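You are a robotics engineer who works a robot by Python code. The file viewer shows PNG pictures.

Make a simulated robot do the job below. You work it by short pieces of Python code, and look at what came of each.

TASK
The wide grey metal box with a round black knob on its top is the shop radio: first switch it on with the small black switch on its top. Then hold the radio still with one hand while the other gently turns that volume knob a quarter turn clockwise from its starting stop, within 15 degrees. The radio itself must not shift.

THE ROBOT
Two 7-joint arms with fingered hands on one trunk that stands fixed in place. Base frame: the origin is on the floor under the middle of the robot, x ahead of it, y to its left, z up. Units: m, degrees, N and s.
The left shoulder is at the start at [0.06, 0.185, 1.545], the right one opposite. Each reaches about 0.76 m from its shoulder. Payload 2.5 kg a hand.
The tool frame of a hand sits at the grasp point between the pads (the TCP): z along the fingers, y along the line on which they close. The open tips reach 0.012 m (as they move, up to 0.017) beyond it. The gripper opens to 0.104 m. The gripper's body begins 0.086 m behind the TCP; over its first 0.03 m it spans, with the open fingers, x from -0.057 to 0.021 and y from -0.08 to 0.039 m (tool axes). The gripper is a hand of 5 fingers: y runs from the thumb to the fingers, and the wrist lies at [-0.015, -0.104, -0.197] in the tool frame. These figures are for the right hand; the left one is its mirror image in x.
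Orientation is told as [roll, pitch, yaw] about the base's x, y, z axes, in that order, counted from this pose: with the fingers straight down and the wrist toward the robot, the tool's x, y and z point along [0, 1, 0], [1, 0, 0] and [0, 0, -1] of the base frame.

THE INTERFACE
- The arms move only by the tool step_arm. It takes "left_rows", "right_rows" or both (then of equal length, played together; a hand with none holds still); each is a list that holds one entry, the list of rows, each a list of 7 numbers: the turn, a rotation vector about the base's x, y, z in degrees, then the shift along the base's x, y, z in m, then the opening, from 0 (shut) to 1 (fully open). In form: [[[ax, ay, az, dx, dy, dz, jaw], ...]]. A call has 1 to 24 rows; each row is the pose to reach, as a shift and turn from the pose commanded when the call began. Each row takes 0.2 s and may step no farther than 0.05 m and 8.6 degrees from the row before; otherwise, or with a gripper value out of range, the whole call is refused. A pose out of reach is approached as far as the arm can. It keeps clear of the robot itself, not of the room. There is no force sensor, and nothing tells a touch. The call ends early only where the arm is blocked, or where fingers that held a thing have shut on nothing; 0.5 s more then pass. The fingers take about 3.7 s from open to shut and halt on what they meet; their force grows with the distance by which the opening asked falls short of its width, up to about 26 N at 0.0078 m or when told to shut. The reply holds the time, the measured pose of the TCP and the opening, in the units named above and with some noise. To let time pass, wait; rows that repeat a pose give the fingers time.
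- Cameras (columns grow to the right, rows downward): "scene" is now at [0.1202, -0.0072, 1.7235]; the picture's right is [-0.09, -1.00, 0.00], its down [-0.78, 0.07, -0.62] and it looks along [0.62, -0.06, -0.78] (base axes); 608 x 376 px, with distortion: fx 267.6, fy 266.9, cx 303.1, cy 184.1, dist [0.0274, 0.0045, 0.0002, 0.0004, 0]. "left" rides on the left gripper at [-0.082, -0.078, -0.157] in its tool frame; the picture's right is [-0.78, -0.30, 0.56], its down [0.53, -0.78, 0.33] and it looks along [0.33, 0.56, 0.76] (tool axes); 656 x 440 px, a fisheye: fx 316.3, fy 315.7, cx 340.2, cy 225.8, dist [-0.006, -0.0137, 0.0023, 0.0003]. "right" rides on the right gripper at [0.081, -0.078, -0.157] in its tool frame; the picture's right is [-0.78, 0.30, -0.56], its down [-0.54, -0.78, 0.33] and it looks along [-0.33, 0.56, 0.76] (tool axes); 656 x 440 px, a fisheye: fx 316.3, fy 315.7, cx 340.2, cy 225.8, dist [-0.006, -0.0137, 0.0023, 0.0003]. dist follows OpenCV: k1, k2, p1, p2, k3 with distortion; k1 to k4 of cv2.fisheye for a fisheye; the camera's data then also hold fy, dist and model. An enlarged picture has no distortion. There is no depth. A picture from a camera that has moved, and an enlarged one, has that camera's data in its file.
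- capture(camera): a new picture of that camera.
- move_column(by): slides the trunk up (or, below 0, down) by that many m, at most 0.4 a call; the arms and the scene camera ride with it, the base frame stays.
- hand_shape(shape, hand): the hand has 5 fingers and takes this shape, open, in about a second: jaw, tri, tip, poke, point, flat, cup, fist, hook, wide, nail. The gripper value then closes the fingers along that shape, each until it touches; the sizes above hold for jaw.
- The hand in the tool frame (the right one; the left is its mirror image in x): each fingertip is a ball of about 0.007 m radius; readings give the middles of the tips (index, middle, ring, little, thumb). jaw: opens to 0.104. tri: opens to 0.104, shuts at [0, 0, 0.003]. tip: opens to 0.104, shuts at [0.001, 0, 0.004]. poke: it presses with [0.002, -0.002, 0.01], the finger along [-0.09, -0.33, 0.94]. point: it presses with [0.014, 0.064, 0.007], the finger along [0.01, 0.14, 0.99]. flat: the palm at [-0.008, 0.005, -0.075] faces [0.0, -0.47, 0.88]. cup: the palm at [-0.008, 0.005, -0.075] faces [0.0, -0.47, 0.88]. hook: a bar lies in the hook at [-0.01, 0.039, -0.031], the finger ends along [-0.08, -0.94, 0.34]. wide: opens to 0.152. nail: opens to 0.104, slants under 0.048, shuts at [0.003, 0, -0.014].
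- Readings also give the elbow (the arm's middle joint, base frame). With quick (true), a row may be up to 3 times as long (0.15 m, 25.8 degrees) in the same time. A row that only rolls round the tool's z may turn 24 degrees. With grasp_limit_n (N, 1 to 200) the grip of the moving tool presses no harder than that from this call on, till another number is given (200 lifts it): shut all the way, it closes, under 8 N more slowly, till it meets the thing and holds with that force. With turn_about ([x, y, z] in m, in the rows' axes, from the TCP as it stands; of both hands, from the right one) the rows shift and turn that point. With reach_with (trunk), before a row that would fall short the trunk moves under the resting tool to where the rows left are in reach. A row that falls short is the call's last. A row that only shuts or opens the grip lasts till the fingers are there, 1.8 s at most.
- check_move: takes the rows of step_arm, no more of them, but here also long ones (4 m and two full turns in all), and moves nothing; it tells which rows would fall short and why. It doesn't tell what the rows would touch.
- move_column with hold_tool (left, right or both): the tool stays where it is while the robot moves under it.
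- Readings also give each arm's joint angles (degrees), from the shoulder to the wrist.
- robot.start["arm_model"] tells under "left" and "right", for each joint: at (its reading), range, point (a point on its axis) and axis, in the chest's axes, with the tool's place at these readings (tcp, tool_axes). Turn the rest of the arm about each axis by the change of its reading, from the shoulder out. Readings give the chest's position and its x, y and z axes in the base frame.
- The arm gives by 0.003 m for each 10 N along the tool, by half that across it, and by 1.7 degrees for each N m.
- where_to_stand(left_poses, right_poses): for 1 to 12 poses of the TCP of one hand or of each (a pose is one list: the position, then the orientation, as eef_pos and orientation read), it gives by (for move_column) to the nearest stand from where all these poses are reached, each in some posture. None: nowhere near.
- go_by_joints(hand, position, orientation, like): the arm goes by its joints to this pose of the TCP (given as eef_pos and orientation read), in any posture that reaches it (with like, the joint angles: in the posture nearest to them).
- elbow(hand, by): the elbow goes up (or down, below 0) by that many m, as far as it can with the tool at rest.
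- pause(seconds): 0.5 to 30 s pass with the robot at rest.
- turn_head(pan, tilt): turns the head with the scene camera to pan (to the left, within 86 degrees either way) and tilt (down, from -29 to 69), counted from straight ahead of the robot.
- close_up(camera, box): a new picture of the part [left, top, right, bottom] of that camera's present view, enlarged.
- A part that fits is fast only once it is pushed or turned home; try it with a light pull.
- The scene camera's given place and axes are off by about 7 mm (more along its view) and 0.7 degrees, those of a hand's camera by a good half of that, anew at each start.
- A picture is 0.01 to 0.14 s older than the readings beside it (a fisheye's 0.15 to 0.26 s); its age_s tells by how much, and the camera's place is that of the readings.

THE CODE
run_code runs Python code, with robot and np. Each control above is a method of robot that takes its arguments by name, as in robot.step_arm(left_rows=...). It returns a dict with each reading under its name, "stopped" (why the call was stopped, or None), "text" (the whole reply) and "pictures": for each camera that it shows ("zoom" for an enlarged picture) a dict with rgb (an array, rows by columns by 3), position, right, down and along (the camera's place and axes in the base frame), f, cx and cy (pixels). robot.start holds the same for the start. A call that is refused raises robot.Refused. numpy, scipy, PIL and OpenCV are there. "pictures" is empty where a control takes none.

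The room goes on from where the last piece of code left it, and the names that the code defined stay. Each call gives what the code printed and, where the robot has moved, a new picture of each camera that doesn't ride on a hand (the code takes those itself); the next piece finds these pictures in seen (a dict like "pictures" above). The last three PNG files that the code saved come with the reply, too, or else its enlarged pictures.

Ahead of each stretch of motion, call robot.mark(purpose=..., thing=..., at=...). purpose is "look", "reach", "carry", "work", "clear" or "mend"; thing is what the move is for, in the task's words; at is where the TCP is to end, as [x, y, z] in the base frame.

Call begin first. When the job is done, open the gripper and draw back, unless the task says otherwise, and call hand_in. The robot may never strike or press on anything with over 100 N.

Request:
begin()

```text
The code runs in /workdir/runs/start0.
t: 0.0
left_eef_pos: [0.4291, 0.1092, 1.6835]
left_orientation: [-0.2, 0.0, 0.1]
left_gripper_width: 0.1038
left_shape: jaw
left_fingertips: [[-0.0059, 0.0566, 0.0026], [0.0109, 0.0594, 0.0036], [0.0283, 0.0592, 0.0001], [0.0439, 0.0567, -0.0192], [0.0001, -0.0593, 0.0022]]
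left_joint angles: [134.2, 30.5, -77.9, 79.9, 93.5, -106.5, 50.7]
left_elbow: [0.2327, 0.3055, 1.7137]
right_eef_pos: [0.3657, -0.2336, 1.662]
right_orientation: [0.1, 0.0, -0.1]
right_gripper_width: 0.1039
right_shape: jaw
right_fingertips: [[0.0057, 0.0573, 0.0022], [-0.0108, 0.0588, 0.0036], [-0.0281, 0.0597, 0.0006], [-0.043, 0.0569, -0.0199], [-0.0003, -0.0588, 0.0021]]
right_joint angles: [-16.1, 124.5, 67.8, 97.9, -68.9, 96.1, -140.4]
right_elbow: [0.1123, -0.4, 1.7038]
trunk travel left (down, up): [-0.94, 0.0]
chest position: [0.0006, -0.0, 1.545]
chest axes: [[1.0, -0.0002, 0.0], [0.0002, 1.0, 0.0], [0.0, 0.0, 1.0]]
head pan, tilt: [-5.1, 51.6]
at 0 s; pictures: scene
```

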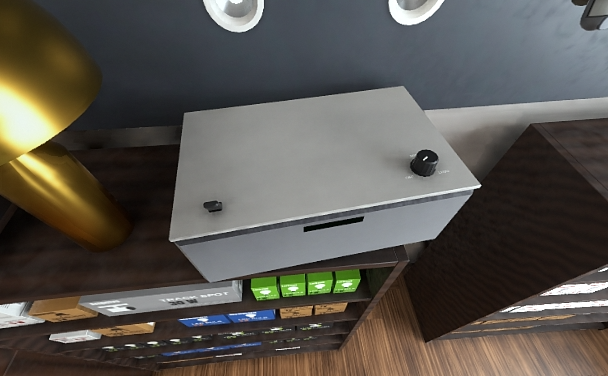

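```python
import json
from PIL import Image
s=robot.start
print({k:(v if k not in('pictures','text') else None) for k,v in s.items()})
p=s['pictures']['scene']
print({k:v for k,v in p.items() if k!='rgb'})
Image.fromarray(p['rgb']).resize((1824,1128),Image.LANCZOS).save('s0.png')
z1=robot.close_up(camera='scene',box=[385,135,465,190])
z2=robot.close_up(camera='scene',box=[183,185,243,226])
for n,z in(('z1',z1),('z2',z2)):
    q=z['pictures']['zoom']; print({k:v for k,v in q.items() if k!='rgb'}, q['rgb'].shape)
    Image.fromarray(q['rgb']).save(n+'.png')
```

```text
{'stopped': None, 'text': None, 't': 0.0, 'left_eef_pos': [0.4291, 0.1092, 1.6835], 'left_orientation': [-0.2, 0.0, 0.1], 'left_gripper_width': 0.1038, 'left_shape': 'jaw', 'left_fingertips': [[-0.0059, 0.0566, 0.0026], [0.0109, 0.0594, 0.0036], [0.0283, 0.0592, 0.0001], [0.0439, 0.0567, -0.0192], [0.0001, -0.0593, 0.0022]], 'left_joint angles': [134.2, 30.5, -77.9, 79.9, 93.5, -106.5, 50.7], 'left_elbow': [0.2327, 0.3055, 1.7137], 'right_eef_pos': [0.3657, -0.2336, 1.662], 'right_orientation': [0.1, 0.0, -0.1], 'right_gripper_width': 0.1039, 'right_shape': 'jaw', 'right_fingertips': [[0.0057, 0.0573, 0.0022], [-0.0108, 0.0588, 0.0036], [-0.0281, 0.0597, 0.0006], [-0.043, 0.0569, -0.0199], [-0.0003, -0.0588, 0.0021]], 'right_joint angles': [-16.1, 124.5, 67.8, 97.9, -68.9, 96.1, -140.4], 'right_elbow': [0.1123, -0.4, 1.7038], 'trunk travel left (down, up)': [-0.94, 0.0], 'chest position': [0.0006, -0.0, 1.545], 'chest axes': [[1.0, -0.0002, 0.0], [0.0002, 1.0, 0.0], [0.0, 0.0, 1.0]], 'head pan, tilt': [-5.1, 51.6], 'pictures': None, 'arm_model': {'left': {'at': [134.16, 30.46, -77.94, 79.89, 93.53, -106.47, 50.69], 'range': [[-66.0, 170.0], [-23.0, 147.0], [-147.0, 147.0], [2.0, 144.0], [-164.0, 164.0], [-115.0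, 115.0], [-172.0, 172.0]], 'point': [[0.06, 0.1262, 0.0], [0.06, 0.185, 0.0], [0.1101, 0.2261, 0.0486], [0.2311, 0.305, 0.1721], [0.2688, 0.2563, 0.2315], [0.3246, 0.1253, 0.3363], [0.3577, 0.1253, 0.2924]], 'axis': [[0.0, -1.0, 0.0], [-0.6967, 0.0, 0.7174], [-0.6184, -0.5069, -0.6005], [0.7573, -0.1801, -0.6277], [-0.3154, 0.7408, -0.593], [-0.6174, -0.6347, -0.4646], [-0.6017, 0.0006, 0.7988]], 'slides': [False, False, False, False, False, False, False], 'tcp': [0.429, 0.1101, 0.1391], 'tool_axes': [[-0.0009, 1.0, -0.0014], [1.0, 0.0009, -0.0002], [-0.0002, -0.0014, -1.0]]}, 'right': {'at': [-16.14, 124.52, 67.79, 97.9, -68.91, 96.13, -140.35], 'range': [[-66.0, 170.0], [-23.0, 147.0], [-147.0, 147.0], [2.0, 144.0], [-164.0, 164.0], [-115.0, 115.0], [-172.0, 172.0]], 'point': [[0.06, -0.1262, 0.0], [0.06, -0.185, 0.0], [0.0727, -0.2517, 0.0441], [0.114, -0.397, 0.1595], [0.1643, -0.3592, 0.2176], [0.2612, -0.2473, 0.3142], [0.2943, -0.2473, 0.2703]], 'axis': [[0.0, -1.0, 0.0], [-0.9606, 0.0, 0.2779], [0.1575, -0.8239, 0.5444], [-0.8028, 0.2142, 0.5564], [0.5479, 0.633, 0.5469], [-0.5082, 0.7712, -0.3834], [0.6021, 0.0, -0.7984]], 'slides': [False, False, False, False, False, False, False], 'tcp': [0.3657, -0.2322, 0.1171], 'tool_axes': [[0.0015, 1.0, 0.0011], [1.0, -0.0015, 0.0004], [0.0004, 0.0011, -1.0]]}}}
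{'position': array([ 0.1202, -0.0072,  1.7235]), 'right': array([-0.0895, -0.996 ,  0.    ]), 'down': array([-0.7808,  0.0701, -0.6208]), 'along': array([ 0.6183, -0.0555, -0.784 ]), 'f': 267.6, 'cx': 303.1, 'cy': 184.1, 'fy': 266.9, 'dist': array([0.0274, 0.0045, 0.0002, 0.0004, 0.    ]), 'model': 'radial', 'age_s': 0.096}
{'position': array([ 0.1202, -0.0072,  1.7235]), 'right': array([-0.0895, -0.996 ,  0.    ]), 'down': array([-0.7808,  0.0701, -0.6208]), 'along': array([ 0.6183, -0.0555, -0.784 ]), 'f': 1839.1, 'cx': -526.7, 'cy': 336.9, 'age_s': 0.096} (378, 608, 3)
{'position': array([ 0.1202, -0.0072,  1.7235]), 'right': array([-0.0895, -0.996 ,  0.    ]), 'down': array([-0.7808,  0.0701, -0.6208]), 'along': array([ 0.6183, -0.0555, -0.784 ]), 'f': 2463.0, 'cx': 1129.8, 'cy': -8.3, 'age_s': 0.096} (378, 608, 3)
at 0 s; pictures: s0.png, z1.png, z2.png
```

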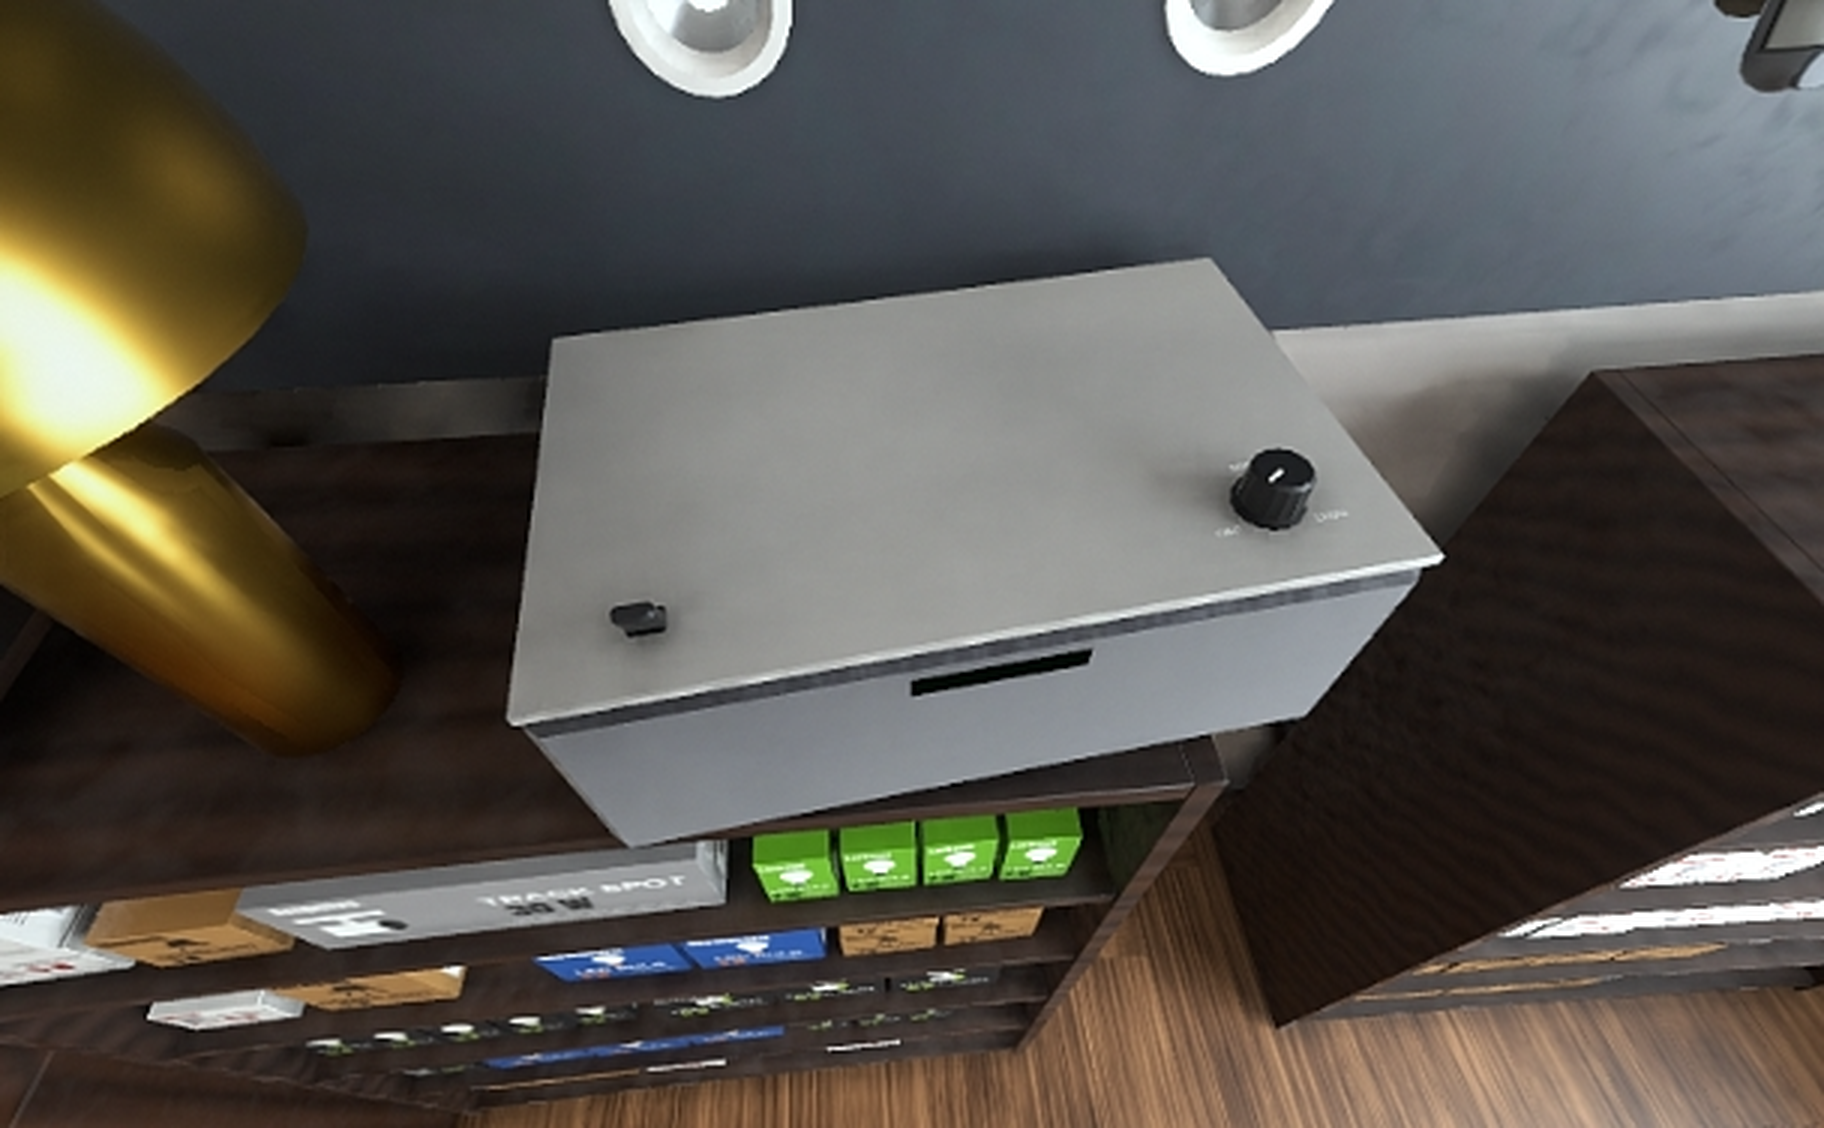

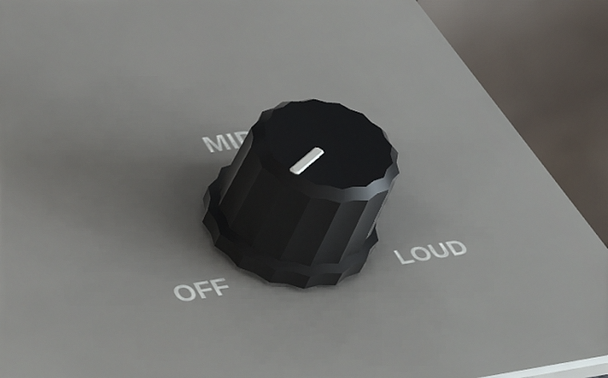

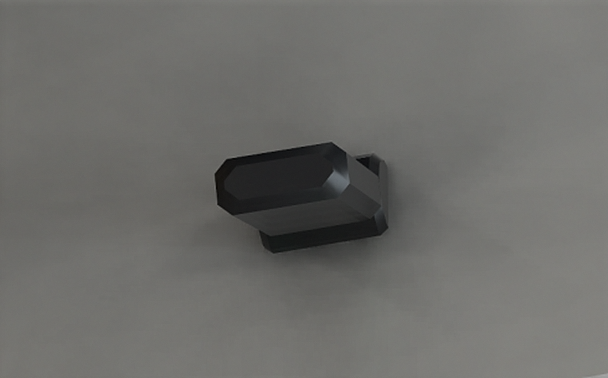

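```python
L0=robot.capture(camera='left')['pictures']['left']
R0=robot.capture(camera='right')['pictures']['right']
for n,q in(('L0',L0),('R0',R0)):
    print({k:v for k,v in q.items() if k!='rgb'})
    Image.fromarray(q['rgb']).resize((1312,880),Image.LANCZOS).save(n+'.png')
```

```text
{'position': array([0.351 , 0.0256, 1.8432]), 'right': array([-0.2951, -0.7767, -0.5564]), 'down': array([-0.7775,  0.5337, -0.3328]), 'along': array([ 0.5555,  0.3344, -0.7613]), 'f': 316.3, 'cx': 340.2, 'cy': 225.8, 'fy': 315.7, 'dist': array([-0.006 , -0.0137,  0.0023,  0.0003]), 'model': 'fisheye', 'age_s': 0.166}
{'position': array([ 0.2896, -0.1507,  1.8191]), 'right': array([ 0.2937, -0.7772,  0.5565]), 'down': array([-0.7778, -0.5327, -0.3335]), 'along': array([ 0.5556, -0.3349, -0.761 ]), 'f': 316.3, 'cx': 340.2, 'cy': 225.8, 'fy': 315.7, 'dist': array([-0.006 , -0.0137,  0.0023,  0.0003]), 'model': 'fisheye', 'age_s': 0.166}
at 0 s; pictures: L0.png, R0.png
```

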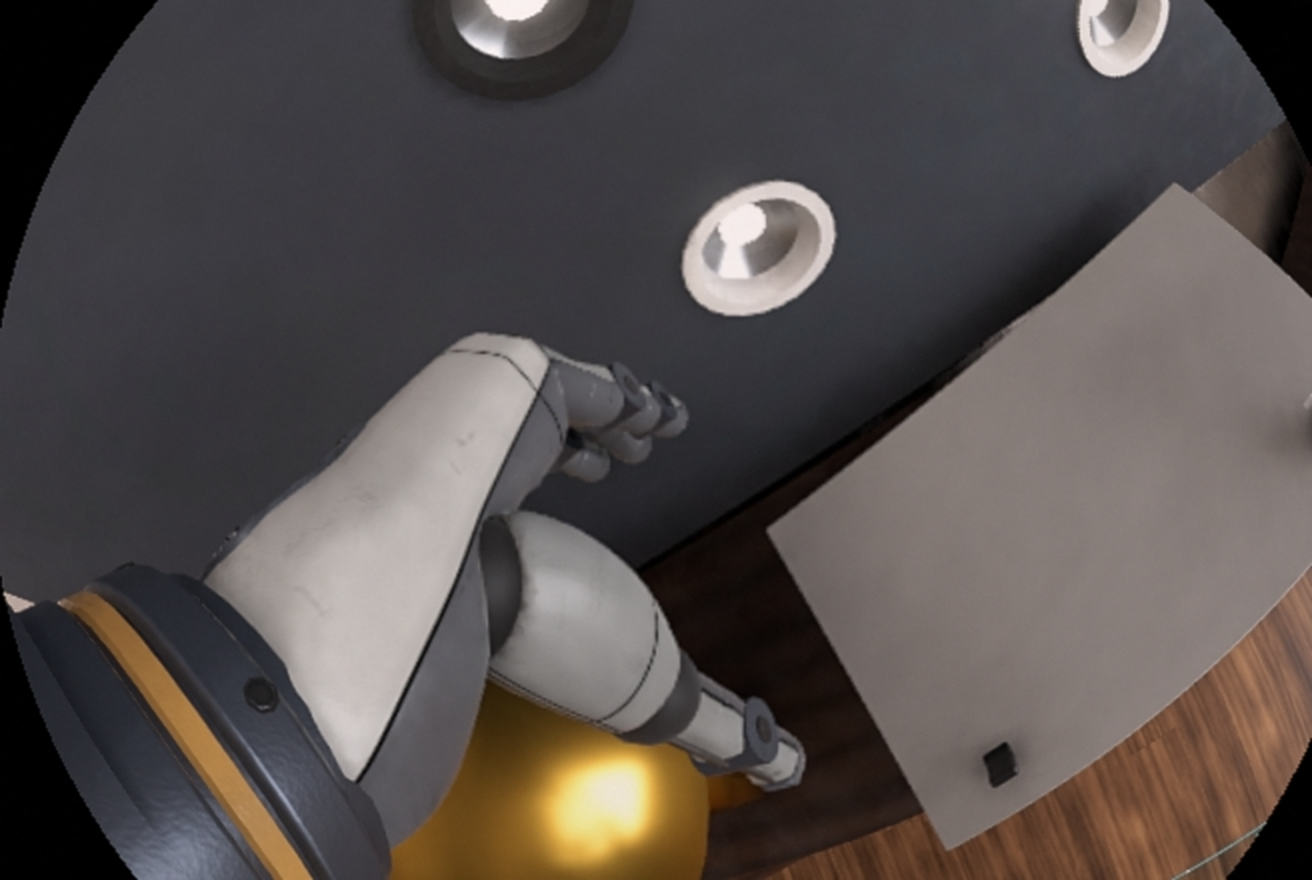

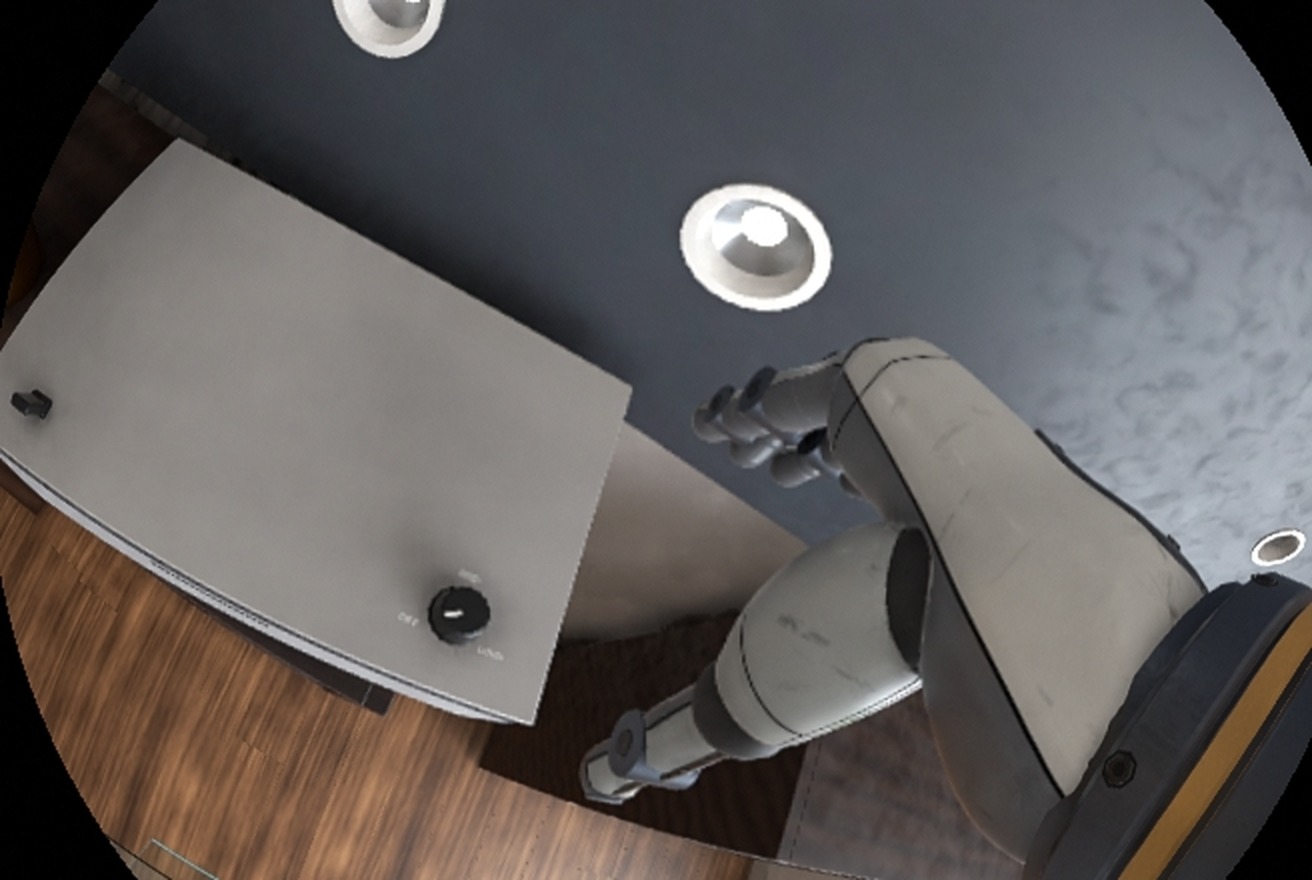

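```python
import cv2
S0=robot.start['pictures']['scene']
def ray(q,u,v):
    K=np.array([[q['f'],0,q['cx']],[0,q.get('fy',q['f']),q['cy']],[0,0,1.]])
    pt=np.array([[[u,v]]],float)
    m=q.get('model')
    if m=='fisheye': x,y=cv2.fisheye.undistortPoints(pt,K,np.array(q['dist'],float)).ravel()
    elif m: x,y=cv2.undistortPoints(pt,K,np.array(q['dist'],float)).ravel()
    else: x,y=(u-q['cx'])/q['f'],(v-q['cy'])/q['f']
    d=np.array(q['right'])*x+np.array(q['down'])*y+np.array(q['along'])
    return np.array(q['position']),d/np.linalg.norm(d)
def proj(q,P):
    P=np.atleast_2d(P)-q['position']
    c=np.stack([P@q['right'],P@q['down'],P@q['along']],1)
    K=np.array([[q['f'],0,q['cx']],[0,q.get('fy',q['f']),q['cy']],[0,0,1.]])
    m=q.get('model')
    if m=='fisheye': return cv2.fisheye.projectPoints(c[None],np.zeros(3),np.zeros(3),K,np.array(q['dist'],float))[0].reshape(-1,2)
    return cv2.projectPoints(c,np.zeros(3),np.zeros(3),K,np.array(q['dist'],float) if m else None)[0].reshape(-1,2)
def tri(*rs):
    A=np.zeros((3,3));b=np.zeros(3)
    for o,d in rs:
        M=np.eye(3)-np.outer(d,d);A+=M;b+=M@o
    P=np.linalg.solve(A,b)
    return P.round(4),[round(float(np.linalg.norm(np.cross(P-o,d))),4) for o,d in rs]
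def onz(r,z):
    o,d=r;return o+d*(z-o[2])/d[2]
s=lambda u,v:ray(S0,(u+.5)/3-.5,(v+.5)/3-.5)
l=lambda u,v:ray(L0,(u+.5)/2-.5,(v+.5)/2-.5)
r=lambda u,v:ray(R0,(u+.5)/2-.5,(v+.5)/2-.5)
print('BL',tri(s(553,340),l(767,529),r(179,138)))
print('BR',tri(s(1211,258),l(1175,183),r(632,386)))
print('FL',tri(s(508,721),l(949,850)))
print('FR',tri(s(1444,556),r(534,723)))
print('knob',tri(s(1283,468),r(461,610)))
print('sw',tri(s(631,613),l(999,765),r(22,401)))
zl=robot.close_up(camera='left',box=[470,362,530,402])['pictures']['zoom']
zr=robot.close_up(camera='right',box=[0,182,60,222])['pictures']['zoom']
zk=robot.close_up(camera='right',box=[180,275,280,342])['pictures']['zoom']
for n,q in(('zl',zl),('zr',zr),('zk',zk)):
    print({k:v for k,v in q.items() if k!='rgb'})
    Image.fromarray(q['rgb']).save(n+'.png')
```

```text
BL (array([0.5508, 0.1728, 1.4215]), [0.0055, 0.0065, 0.0076])
BR (array([ 0.5991, -0.2632,  1.4251]), [0.0111, 0.0111, 0.0044])
FL (array([0.2808, 0.1352, 1.4313]), [0.0029, 0.0029])
FR (array([ 0.3389, -0.2953,  1.4103]), [0.0063, 0.0063])
knob (array([ 0.3773, -0.2153,  1.4411]), [0.0036, 0.0036])
sw (array([0.3184, 0.0872, 1.4521]), [0.0048, 0.0083, 0.0053])
{'position': array([0.351 , 0.0256, 1.8432]), 'right': array([-0.2951, -0.7767, -0.5564]), 'down': array([-0.7775,  0.5337, -0.3328]), 'along': array([ 0.5555,  0.3344, -0.7613]), 'f': 2003.1, 'cx': -939.9, 'cy': -908.1, 'age_s': 0.166}
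{'position': array([ 0.2896, -0.1507,  1.8191]), 'right': array([ 0.2937, -0.7772,  0.5565]), 'down': array([-0.7778, -0.5327, -0.3335]), 'along': array([ 0.5556, -0.3349, -0.761 ]), 'f': 878.7, 'cx': 1756.2, 'cy': 448.6, 'age_s': 0.166}
{'position': array([ 0.2896, -0.1507,  1.8191]), 'right': array([ 0.2937, -0.7772,  0.5565]), 'down': array([-0.7778, -0.5327, -0.3335]), 'along': array([ 0.5556, -0.3349, -0.761 ]), 'f': 1664.7, 'cx': 979.4, 'cy': -160.5, 'age_s': 0.166}
at 0 s; pictures: zl.png, zr.png, zk.png
```

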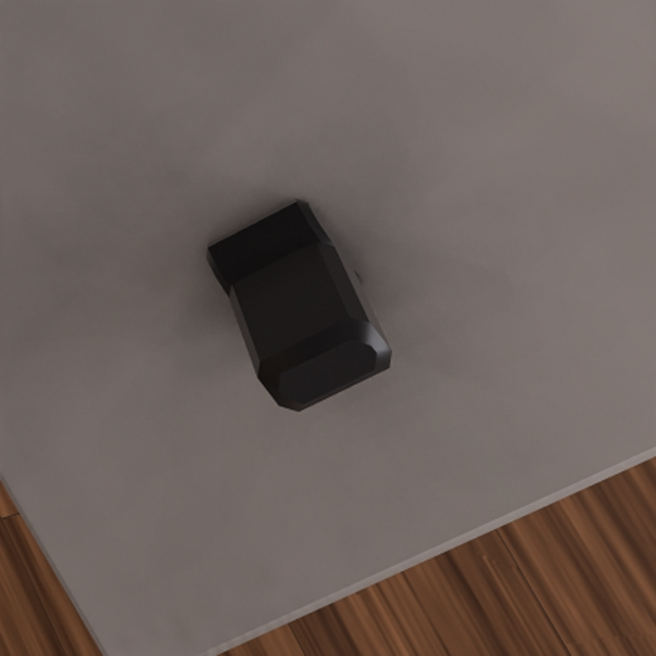

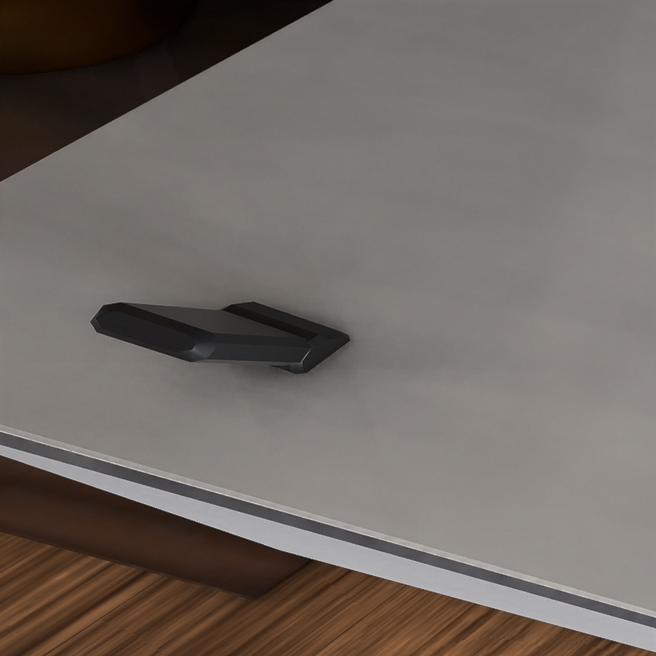

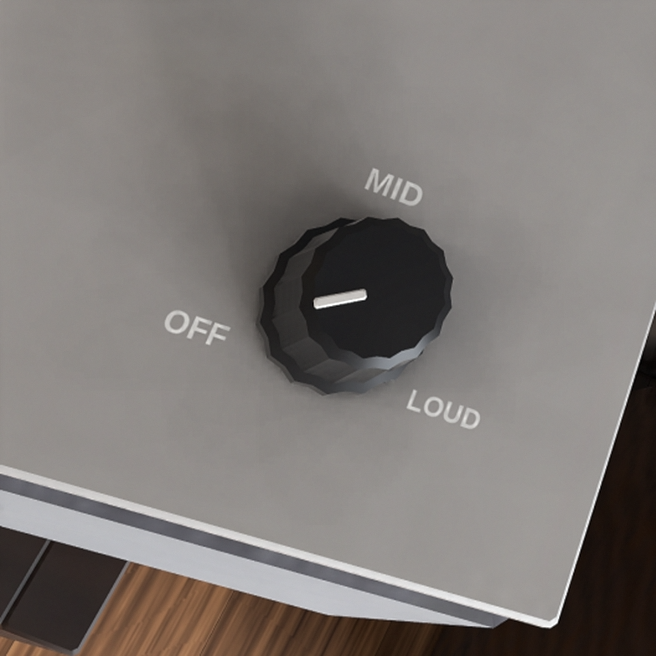

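```python
from PIL import ImageDraw
def zoom(cam,u,v,h=20):
    W,H=(608,376) if cam=='scene' else (656,440)
    hw=h*608/376 if cam=='scene' else h
    b=[max(0,u-hw),max(0,v-h),min(W,u+hw),min(H,v+h)]
    return robot.close_up(camera=cam,box=[int(round(x)) for x in b])['pictures']['zoom']
Z={}
Z['sBL']=zoom('scene',184,113,30);Z['sBR']=zoom('scene',403,86,30);Z['sFL']=zoom('scene',169,240,30);Z['sFR']=zoom('scene',481,185,30)
Z['lBL']=zoom('left',383,264,30);Z['lBR']=zoom('left',587,91,30);Z['lFL']=zoom('left',474,410,30)
Z['rBL']=zoom('right',89,69,30);Z['rBR']=zoom('right',316,193,30);Z['rFR']=zoom('right',267,361,30)
def sheet(keys,name,cols=2,D=None):
    D=D or Z
    ims=[D[k]['rgb'] for k in keys]
    w=max(i.shape[1] for i in ims);h=max(i.shape[0] for i in ims)
    rows=(len(ims)+cols-1)//cols
    S=Image.new('RGB',(w*cols,h*rows))
    for i,im in enumerate(ims):
        S.paste(Image.fromarray(im),((i%cols)*w,(i//cols)*h))
        ImageDraw.Draw(S).text(((i%cols)*w+5,(i//cols)*h+5),keys[i],fill=(255,255,0))
    S.save(name);print(name,w,h)
sheet(['sBL','sBR','sFL','sFR'],'a.png');sheet(['lBL','lBR','lFL'],'b.png',3);sheet(['rBL','rBR','rFR'],'c.png',3)
```

```text
a.png 608 378
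b.png 656 656
c.png 656 656
at 0 s; pictures: a.png, b.png, c.png
```

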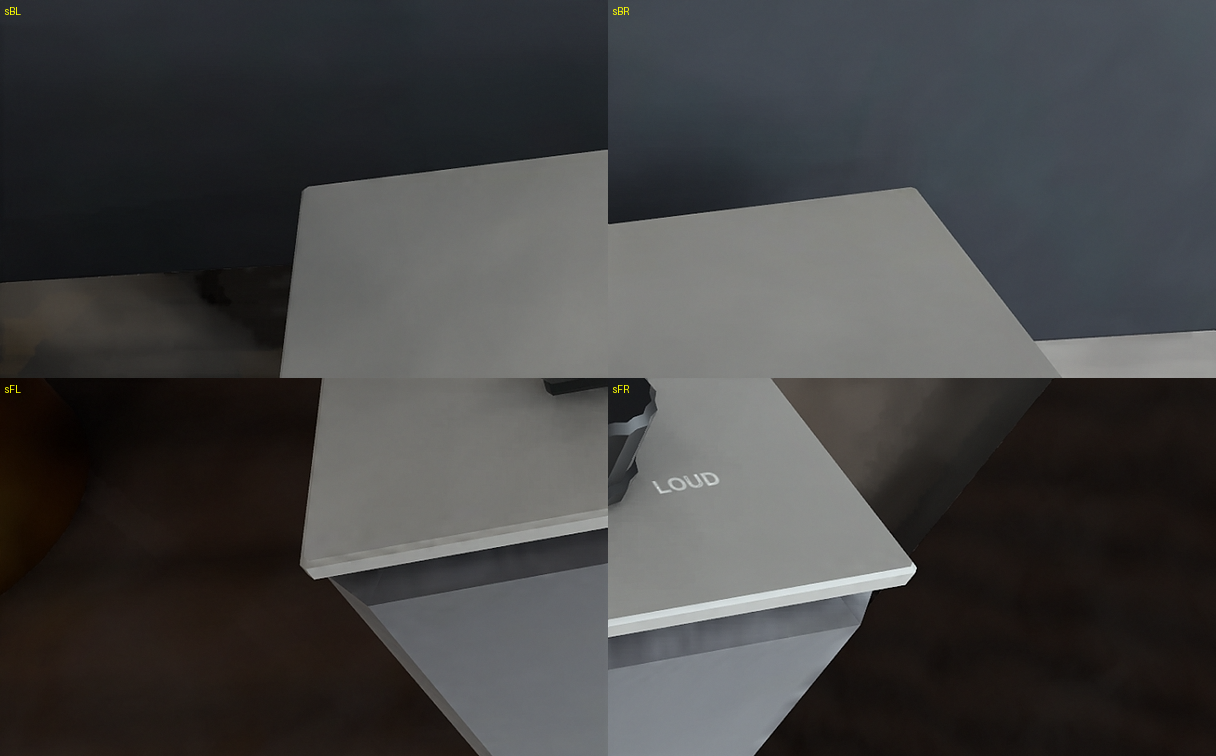

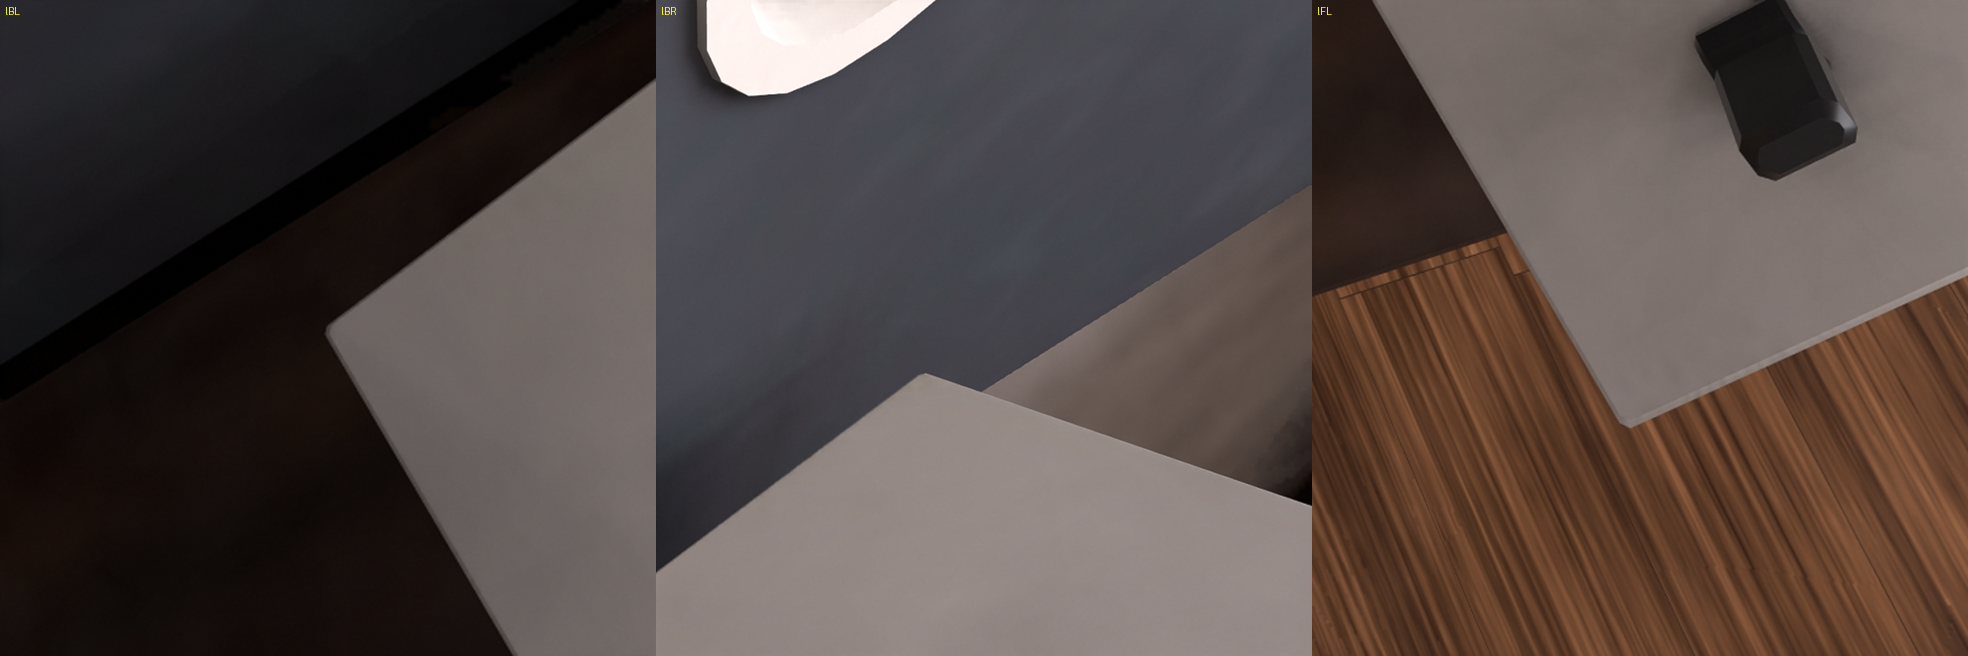

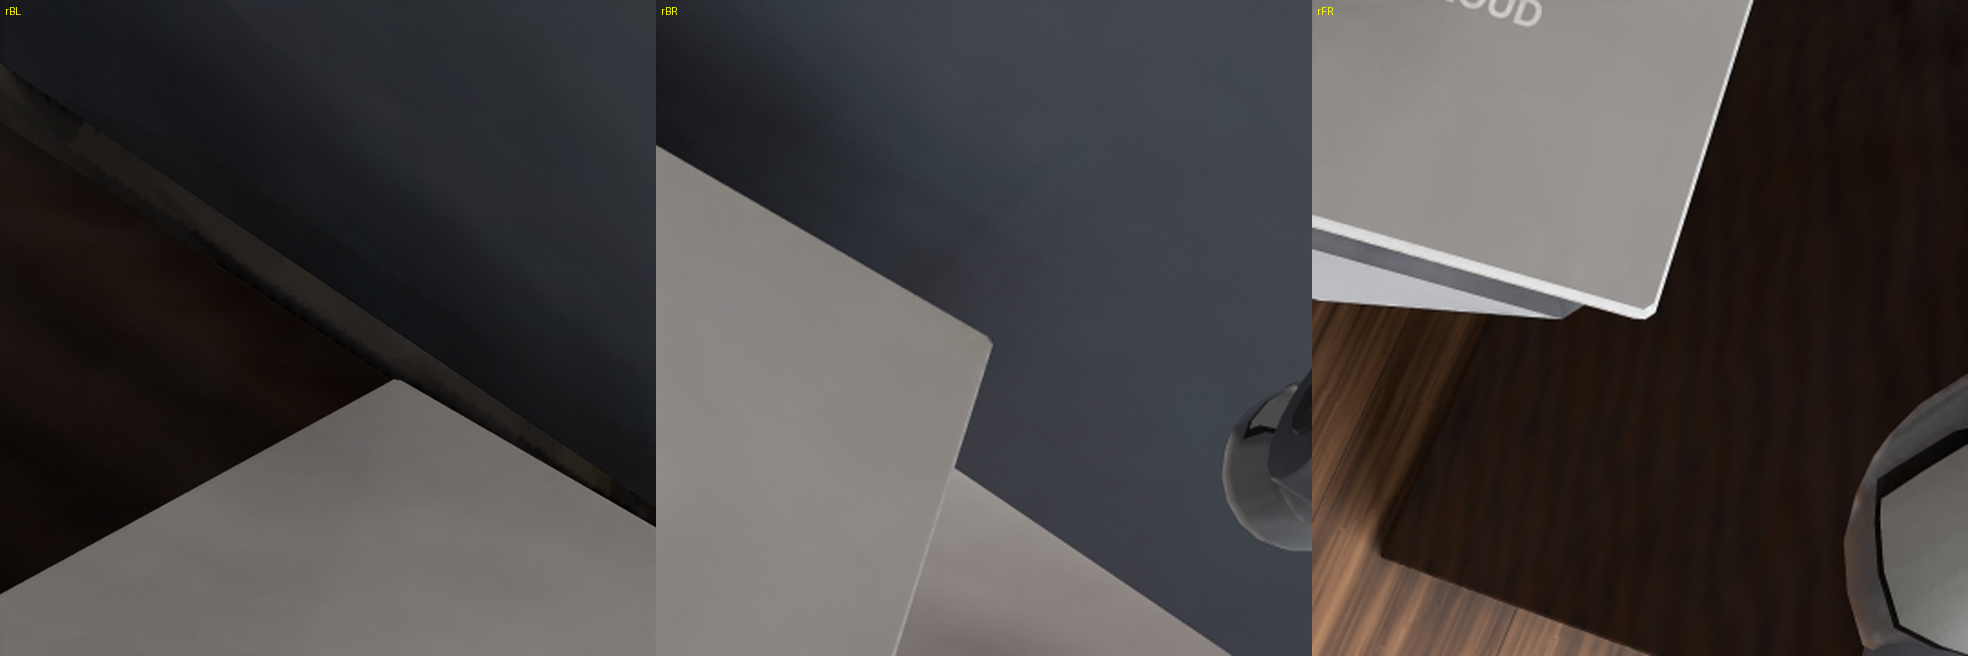

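```python
from scipy.optimize import least_squares
from scipy.spatial.transform import Rotation as Rot
Z['z1']=z1['pictures']['zoom'];Z['z2']=z2['pictures']['zoom'];Z['zl']=zl;Z['zr']=zr;Z['zk']=zk
obs=[('s','sBL','BL',304,187),('s','sBR','BR',915-608,186),('s','sFL','FL',300,568-378),('s','sFR','FR',917-608,568-378),
('l','lBL','BL',324,329),('l','lBR','BR',923-656,372),('l','lFL','FL',1625-1312,430),
('r','rBL','BL',398,378),('r','rBR','BR',994-656,340),('r','rFR','FR',1653-1312,318),
('s','z2','tip',279,176),('l','zl','tip',327,373),('r','zr','tip',146,330),
('s','z1','O1',185,293),('r','zk','O1',177,323),('s','z1','O2',421,253),('r','zk','O2',432,407),
('s','z1','pi',320,150),('r','zk','pi',366,294),('s','z1','po',294,171),('r','zk','po',314,303)]
def corr(q,e):
    A=np.stack([q['right'],q['down'],q['along']],1)
    A2=A@Rot.from_rotvec(np.radians(e[3:])).as_matrix()
    o=dict(q);o['position']=q['position']+A@e[:3];o['right'],o['down'],o['along']=A2.T
    return o
free={'tip':[.318,.087,1.45],'O1':[.35,-.19,1.42],'O2':[.35,-.25,1.42],'pi':[.377,-.215,1.44],'po':[.37,-.21,1.44]}
onplane=['O1','O2']
def unpack(x):
    E={'s':x[0:6],'l':x[6:12],'r':x[12:18]}
    cx,cy,z,yaw,w,d=x[18:24]
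    a=np.array([np.cos(yaw),np.sin(yaw),0]);b=np.array([-np.sin(yaw),np.cos(yaw),0]);c=np.array([cx,cy,z])
    P={'BL':c+a*d/2+b*w/2,'BR':c+a*d/2-b*w/2,'FL':c-a*d/2+b*w/2,'FR':c-a*d/2-b*w/2}
    for i,k in enumerate(free):P[k]=x[24+3*i:27+3*i]
    return E,P
def res(x):
    E,P=unpack(x);R=[]
    for c,k,p,u,v in obs:
        o,d=ray(corr(Z[k],E[c]),u,v)
        w=P[p]-o;w/=np.linalg.norm(w)
        R+=list((w-d)/0.0012)
    R+=list(E['s']/np.array([.004,.004,.007,.45,.45,.45]))
    for c in'lr':R+=list(E[c]/np.array([.0025,.0025,.004,.3,.3,.3]))
    for k in onplane:R.append((P[k][2]-x[20]-0.001)/0.0005)
    return np.array(R)
x0=np.r_[np.zeros(18),.44,-.06,1.42,.12,.44,.27,np.ravel(list(free.values()))]
f=least_squares(res,x0,x_scale='jac');E,P=unpack(f.x)
np.set_printoptions(precision=4,suppress=True,linewidth=150)
sd=np.sqrt(np.diag(np.linalg.inv(f.jac.T@f.jac)))
print(f.cost,E,f.x[18:24],np.degrees(f.x[21]),sd[18:]);print(P);print(f.fun.round(1))
```

```text
11.750707586578446 {'s': array([ 0.0085, -0.0062, -0.0164,  0.0399, -0.1334,  0.2047]), 'l': array([-0.0031,  0.002 ,  0.0044,  0.0045, -0.1456,  0.2077]), 'r': array([-0.0013,  0.0018,  0.0053, -0.0102, -0.0379,  0.0618])} [ 0.4392 -0.0617  1.4321  0.1094  0.4341  0.2649] 6.265542725020937 [0.0035 0.002  0.0065 0.0034 0.0067 0.0041 0.0024 0.0028 0.0061 0.0027 0.0028 0.0065 0.0028 0.0035 0.0065 0.0028 0.0031 0.0062 0.0028 0.003  0.0062]
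{'BL': array([0.5472, 0.1685, 1.4321]), 'BR': array([ 0.5946, -0.263 ,  1.4321]), 'FL': array([0.2839, 0.1396, 1.4321]), 'FR': array([ 0.3313, -0.2919,  1.4321]), 'tip': array([0.3158, 0.0856, 1.4582]), 'O1': array([ 0.3543, -0.1909,  1.4331]), 'O2': array([ 0.3605, -0.246 ,  1.4332]), 'pi': array([ 0.3695, -0.2171,  1.4592]), 'po': array([ 0.3635, -0.2089,  1.46  ])}
[-0.1  0.9  0.4 -0.1  0.6 -0.6  0.3 -0.4 -0.  -0.4 -0.7  0.3 -0.2 -0.2 -0.2  0.1 -0.1  0.1  0.2 -0.1 -0.1  0.4  0.1  0.3 -0.2  0.1 -0.2 -0.   0.2
 -0.1  0.3 -0.2  0.2 -0.1  0.6  0.1 -0.3 -0.4 -0.3 -0.1 -0.2  0.1  0.1  0.2 -0.  -0.1  0.1 -0.2  0.1 -0.1  0.  -0.  -0.   0.   0.   0.  -0.   0.1
  0.1  0.  -0.1 -0.1 -0.   2.1 -1.6 -2.3  0.1 -0.3  0.5 -1.2  0.8  1.1  0.  -0.5  0.7 -0.5  0.7  1.3 -0.  -0.1  0.2 -0.1  0.1]
at 0 s; pictures: none, as the robot has not moved
```

```python
Sc=corr(S0,E['s']);Lc=corr(L0,E['l']);Rc=corr(R0,E['r'])
s=lambda u,v:ray(Sc,(u+.5)/3-.5,(v+.5)/3-.5)
l=lambda u,v:ray(Lc,(u+.5)/2-.5,(v+.5)/2-.5)
r=lambda u,v:ray(Rc,(u+.5)/2-.5,(v+.5)/2-.5)
for z in (1.2,1.22,1.24,1.26,1.28):print(z,onz(s(630,846),z),onz(s(1303,716),z),onz(s(1228,779),z),onz(r(385,714),z))
zs=1.24
print([onz(s(*p),zs) for p in [(398,680),(370,730),(300,755),(250,735)]])
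g=lambda a,gm=0.55:(255*(a/255.)**gm).astype(np.uint8)
Z['lamp_s']=robot.close_up(camera='scene',box=[0,0,200,260])['pictures']['zoom']
Z['lamp_l']=robot.close_up(camera='left',box=[180,310,420,440])['pictures']['zoom']
Image.fromarray(g(Z['lamp_s']['rgb'])).save('a.png');Image.fromarray(g(Z['lamp_l']['rgb'])).save('b.png')
print(tri(s(712,97),l(755,317),r(392,58)))
```

```text
1.2 [0.3112 0.1558 1.2   ] [ 0.362  -0.3244  1.2   ] [ 0.3198 -0.2539  1.2   ] [ 0.3014 -0.2367  1.2   ]
1.22 [0.3039 0.1495 1.22  ] [ 0.3528 -0.313   1.22  ] [ 0.3122 -0.2451  1.22  ] [ 0.3011 -0.234   1.22  ]
1.24 [0.2966 0.1431 1.24  ] [ 0.3437 -0.3015  1.24  ] [ 0.3046 -0.2362  1.24  ] [ 0.3007 -0.2312  1.24  ]
1.26 [0.2893 0.1368 1.26  ] [ 0.3345 -0.2901  1.26  ] [ 0.297  -0.2274  1.26  ] [ 0.3004 -0.2285  1.26  ]
1.28 [0.282  0.1305 1.28  ] [ 0.3253 -0.2786  1.28  ] [ 0.2893 -0.2186  1.28  ] [ 0.3    -0.2257  1.28  ]
[array([0.43  , 0.3189, 1.24  ]), array([0.3925, 0.3256, 1.24  ]), array([0.3787, 0.3644, 1.24  ]), array([0.3968, 0.402 , 1.24  ])]
(array([0.6682, 0.0674, 1.5083]), [0.0113, 0.0213, 0.015])
at 0 s; pictures: a.png, b.png
```

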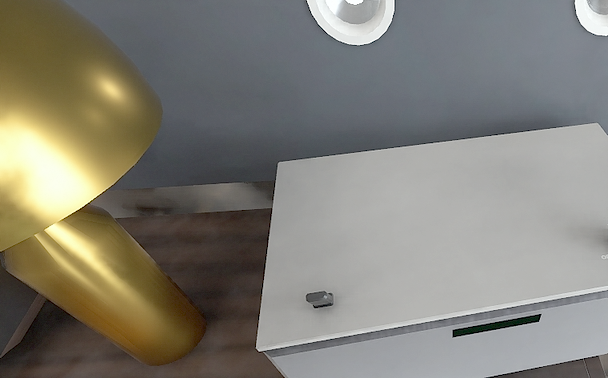

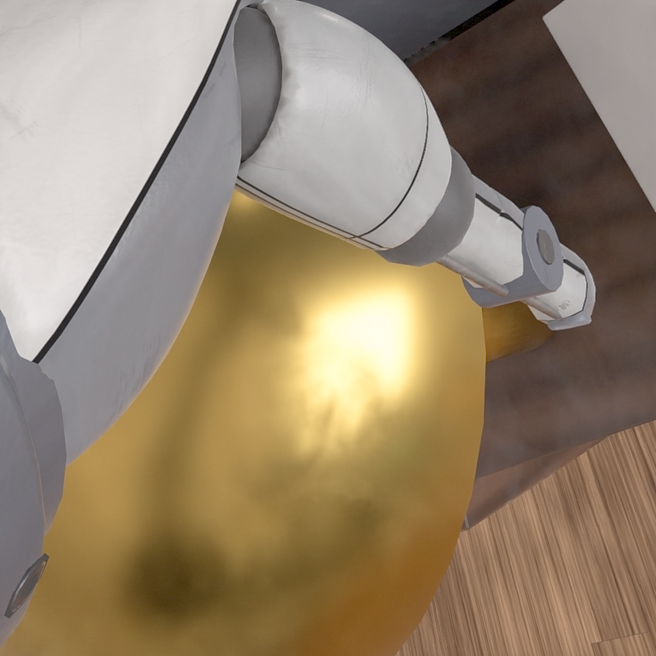

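```python
rim=[s(*p) for p in [(300,275),(270,330),(200,390),(100,450),(0,497)]]+[ray(corr(Z['lamp_l'],E['l']),*p) for p in [(486,340),(478,470),(455,560),(400,650)]]
def rr(x):return [np.linalg.norm(onz(q,x[2])[:2]-x[:2])-x[3] for q in rim]+[(x[0]-.42)*.3,(x[1]-.355)*.3]
fl=least_squares(rr,[.42,.355,1.5,.12]);print(fl.x,fl.fun)
AM=robot.start['arm_model']
def fk(hand,q,chest=np.array([0.0006,0,1.545])):
    m=AM[hand];R=np.eye(3);t=np.zeros(3);pts=[]
    for i in range(7):
        p=np.array(m['point'][i]);a=np.array(m['axis'][i]);a=a/np.linalg.norm(a)
        pts.append(R@p+t+chest)
        Ri=Rot.from_rotvec(a*np.radians(q[i]-m['at'][i])).as_matrix()
        t=t+R@(p-Ri@p);R=R@Ri
    return R@np.array(m['tcp'])+t+chest,R@np.array(m['tool_axes']).T,np.array(pts)
R0m=np.array([[0,1,0],[1,0,0],[0,0,-1.]]).T
def ori(o):return Rot.from_euler('xyz',o,degrees=True).as_matrix()@R0m
def ik(hand,p,R,q0):
    rg=np.array(AM[hand]['range'])
    def e(q):
        pp,RR,_=fk(hand,q)
        return np.r_[(pp-p)*1000,np.degrees(Rot.from_matrix(RR@R.T).as_rotvec())*3,(q-q0)*0.02]
    f=least_squares(e,np.clip(q0,rg[:,0]+1.1,rg[:,1]-1.1),bounds=(rg[:,0]+1,rg[:,1]-1))
    return f.x,np.linalg.norm(f.fun[:6])
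def track(hand,q,p1,R1,n=10):
    p0,Ra,_=fk(hand,q);rv=Rot.from_matrix(R1@Ra.T).as_rotvec();q=np.array(q,float)
    for i in range(1,n+1):
        q,e=ik(hand,p0+(np.array(p1)-p0)*i/n,Rot.from_rotvec(rv*i/n).as_matrix()@Ra,q)
    return q,e,fk(hand,q)[2]
for o in ([0,0,0],[0,0,-30],[0,0,-60],[0,-15,-45],[0,-25,-60]):
    q,e,pts=track('left',AM['left']['at'],[.305,.085,1.46],ori(o));print('L',o,q.round(0),round(e,1),'elbow',pts[3],'wrist',pts[5])
for yaw in (90,60,45,30,0,-30,-45,-60,-90):
    q,e,pts=track('right',AM['right']['at'],[.372,-.22,1.45],ori([0,0,yaw]));print('R',yaw,q.round(0),round(e,1),'elbow',pts[3],'wrist',pts[5])
```

```text
[0.4187 0.3549 1.5499 0.1498] [-0.0014  0.0021  0.0014 -0.0003 -0.0016 -0.0012 -0.0004  0.0011  0.0003 -0.0004 -0.    ]
L [0, 0, 0] [120.  43. -82. 143.  91. -96. 100.] 4.8 elbow [0.2409 0.355  1.6541] wrist [0.2065 0.0966 1.661 ]
L [0, 0, -30] [111.  58. -76. 143.  92. -80.  59.] 4.1 elbow [0.2076 0.4035 1.6079] wrist [0.2278 0.1489 1.6604]
L [0, 0, -60] [102.  64. -71. 136. 105. -70.  17.] 0.0 elbow [0.1907 0.42   1.5787] wrist [0.2658 0.1829 1.6572]
L [0, -15, -45] [ 99.  74. -70. 143.  96. -60.  29.] 23.3 elbow [0.1517 0.4391 1.5658] wrist [0.2426 0.2062 1.64  ]
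L [0, -25, -60] [ 90.  88. -74. 143. 113. -39.  -9.] 12.4 elbow [0.0902 0.454  1.5507] wrist [0.248  0.2522 1.5991]
R 90 [ -65.  111.   91.  135.  -84.   77. -171.] 132.2 elbow [ 0.1665 -0.4291  1.595 ] wrist [ 0.2763 -0.1995  1.6518]
R 60 [ -65.  103.   90.  129.  -81.   73. -171.] 60.4 elbow [ 0.133  -0.4437  1.5788] wrist [ 0.293  -0.2519  1.6536]
R 45 [ -65.   99.   89.  127.  -80.   72. -171.] 23.7 elbow [ 0.1164 -0.4487  1.5707] wrist [ 0.2957 -0.277   1.6504]
R 30 [ -34.   97.   56.  128.  -81.   68. -164.] 0.0 elbow [ 0.0985 -0.4506  1.5813] wrist [ 0.2891 -0.2852  1.6472]
R 0 [ -30.  105.   54.  136.  -96.   76. -120.] 0.0 elbow [ 0.113  -0.4421  1.6119] wrist [ 0.2676 -0.235   1.6472]
R -30 [-30. 121.  51. 136. -96.  86. -82.] 0.0 elbow [ 0.1475 -0.4074  1.6727] wrist [ 0.2741 -0.1808  1.6472]
R -45 [-30. 130.  50. 132. -91.  91. -66.] 0.0 elbow [ 0.1655 -0.3814  1.6991] wrist [ 0.2875 -0.1568  1.6472]
R -60 [-31. 138.  49. 127. -84.  94. -52.] 0.0 elbow [ 0.1815 -0.3546  1.7179] wrist [ 0.3068 -0.1371  1.6472]
R -90 [-39. 146.  51. 114. -72. 104. -30.] 0.0 elbow [ 0.216  -0.3232  1.7184] wrist [ 0.357  -0.1156  1.6472]
at 0 s; pictures: none, as the robot has not moved
```

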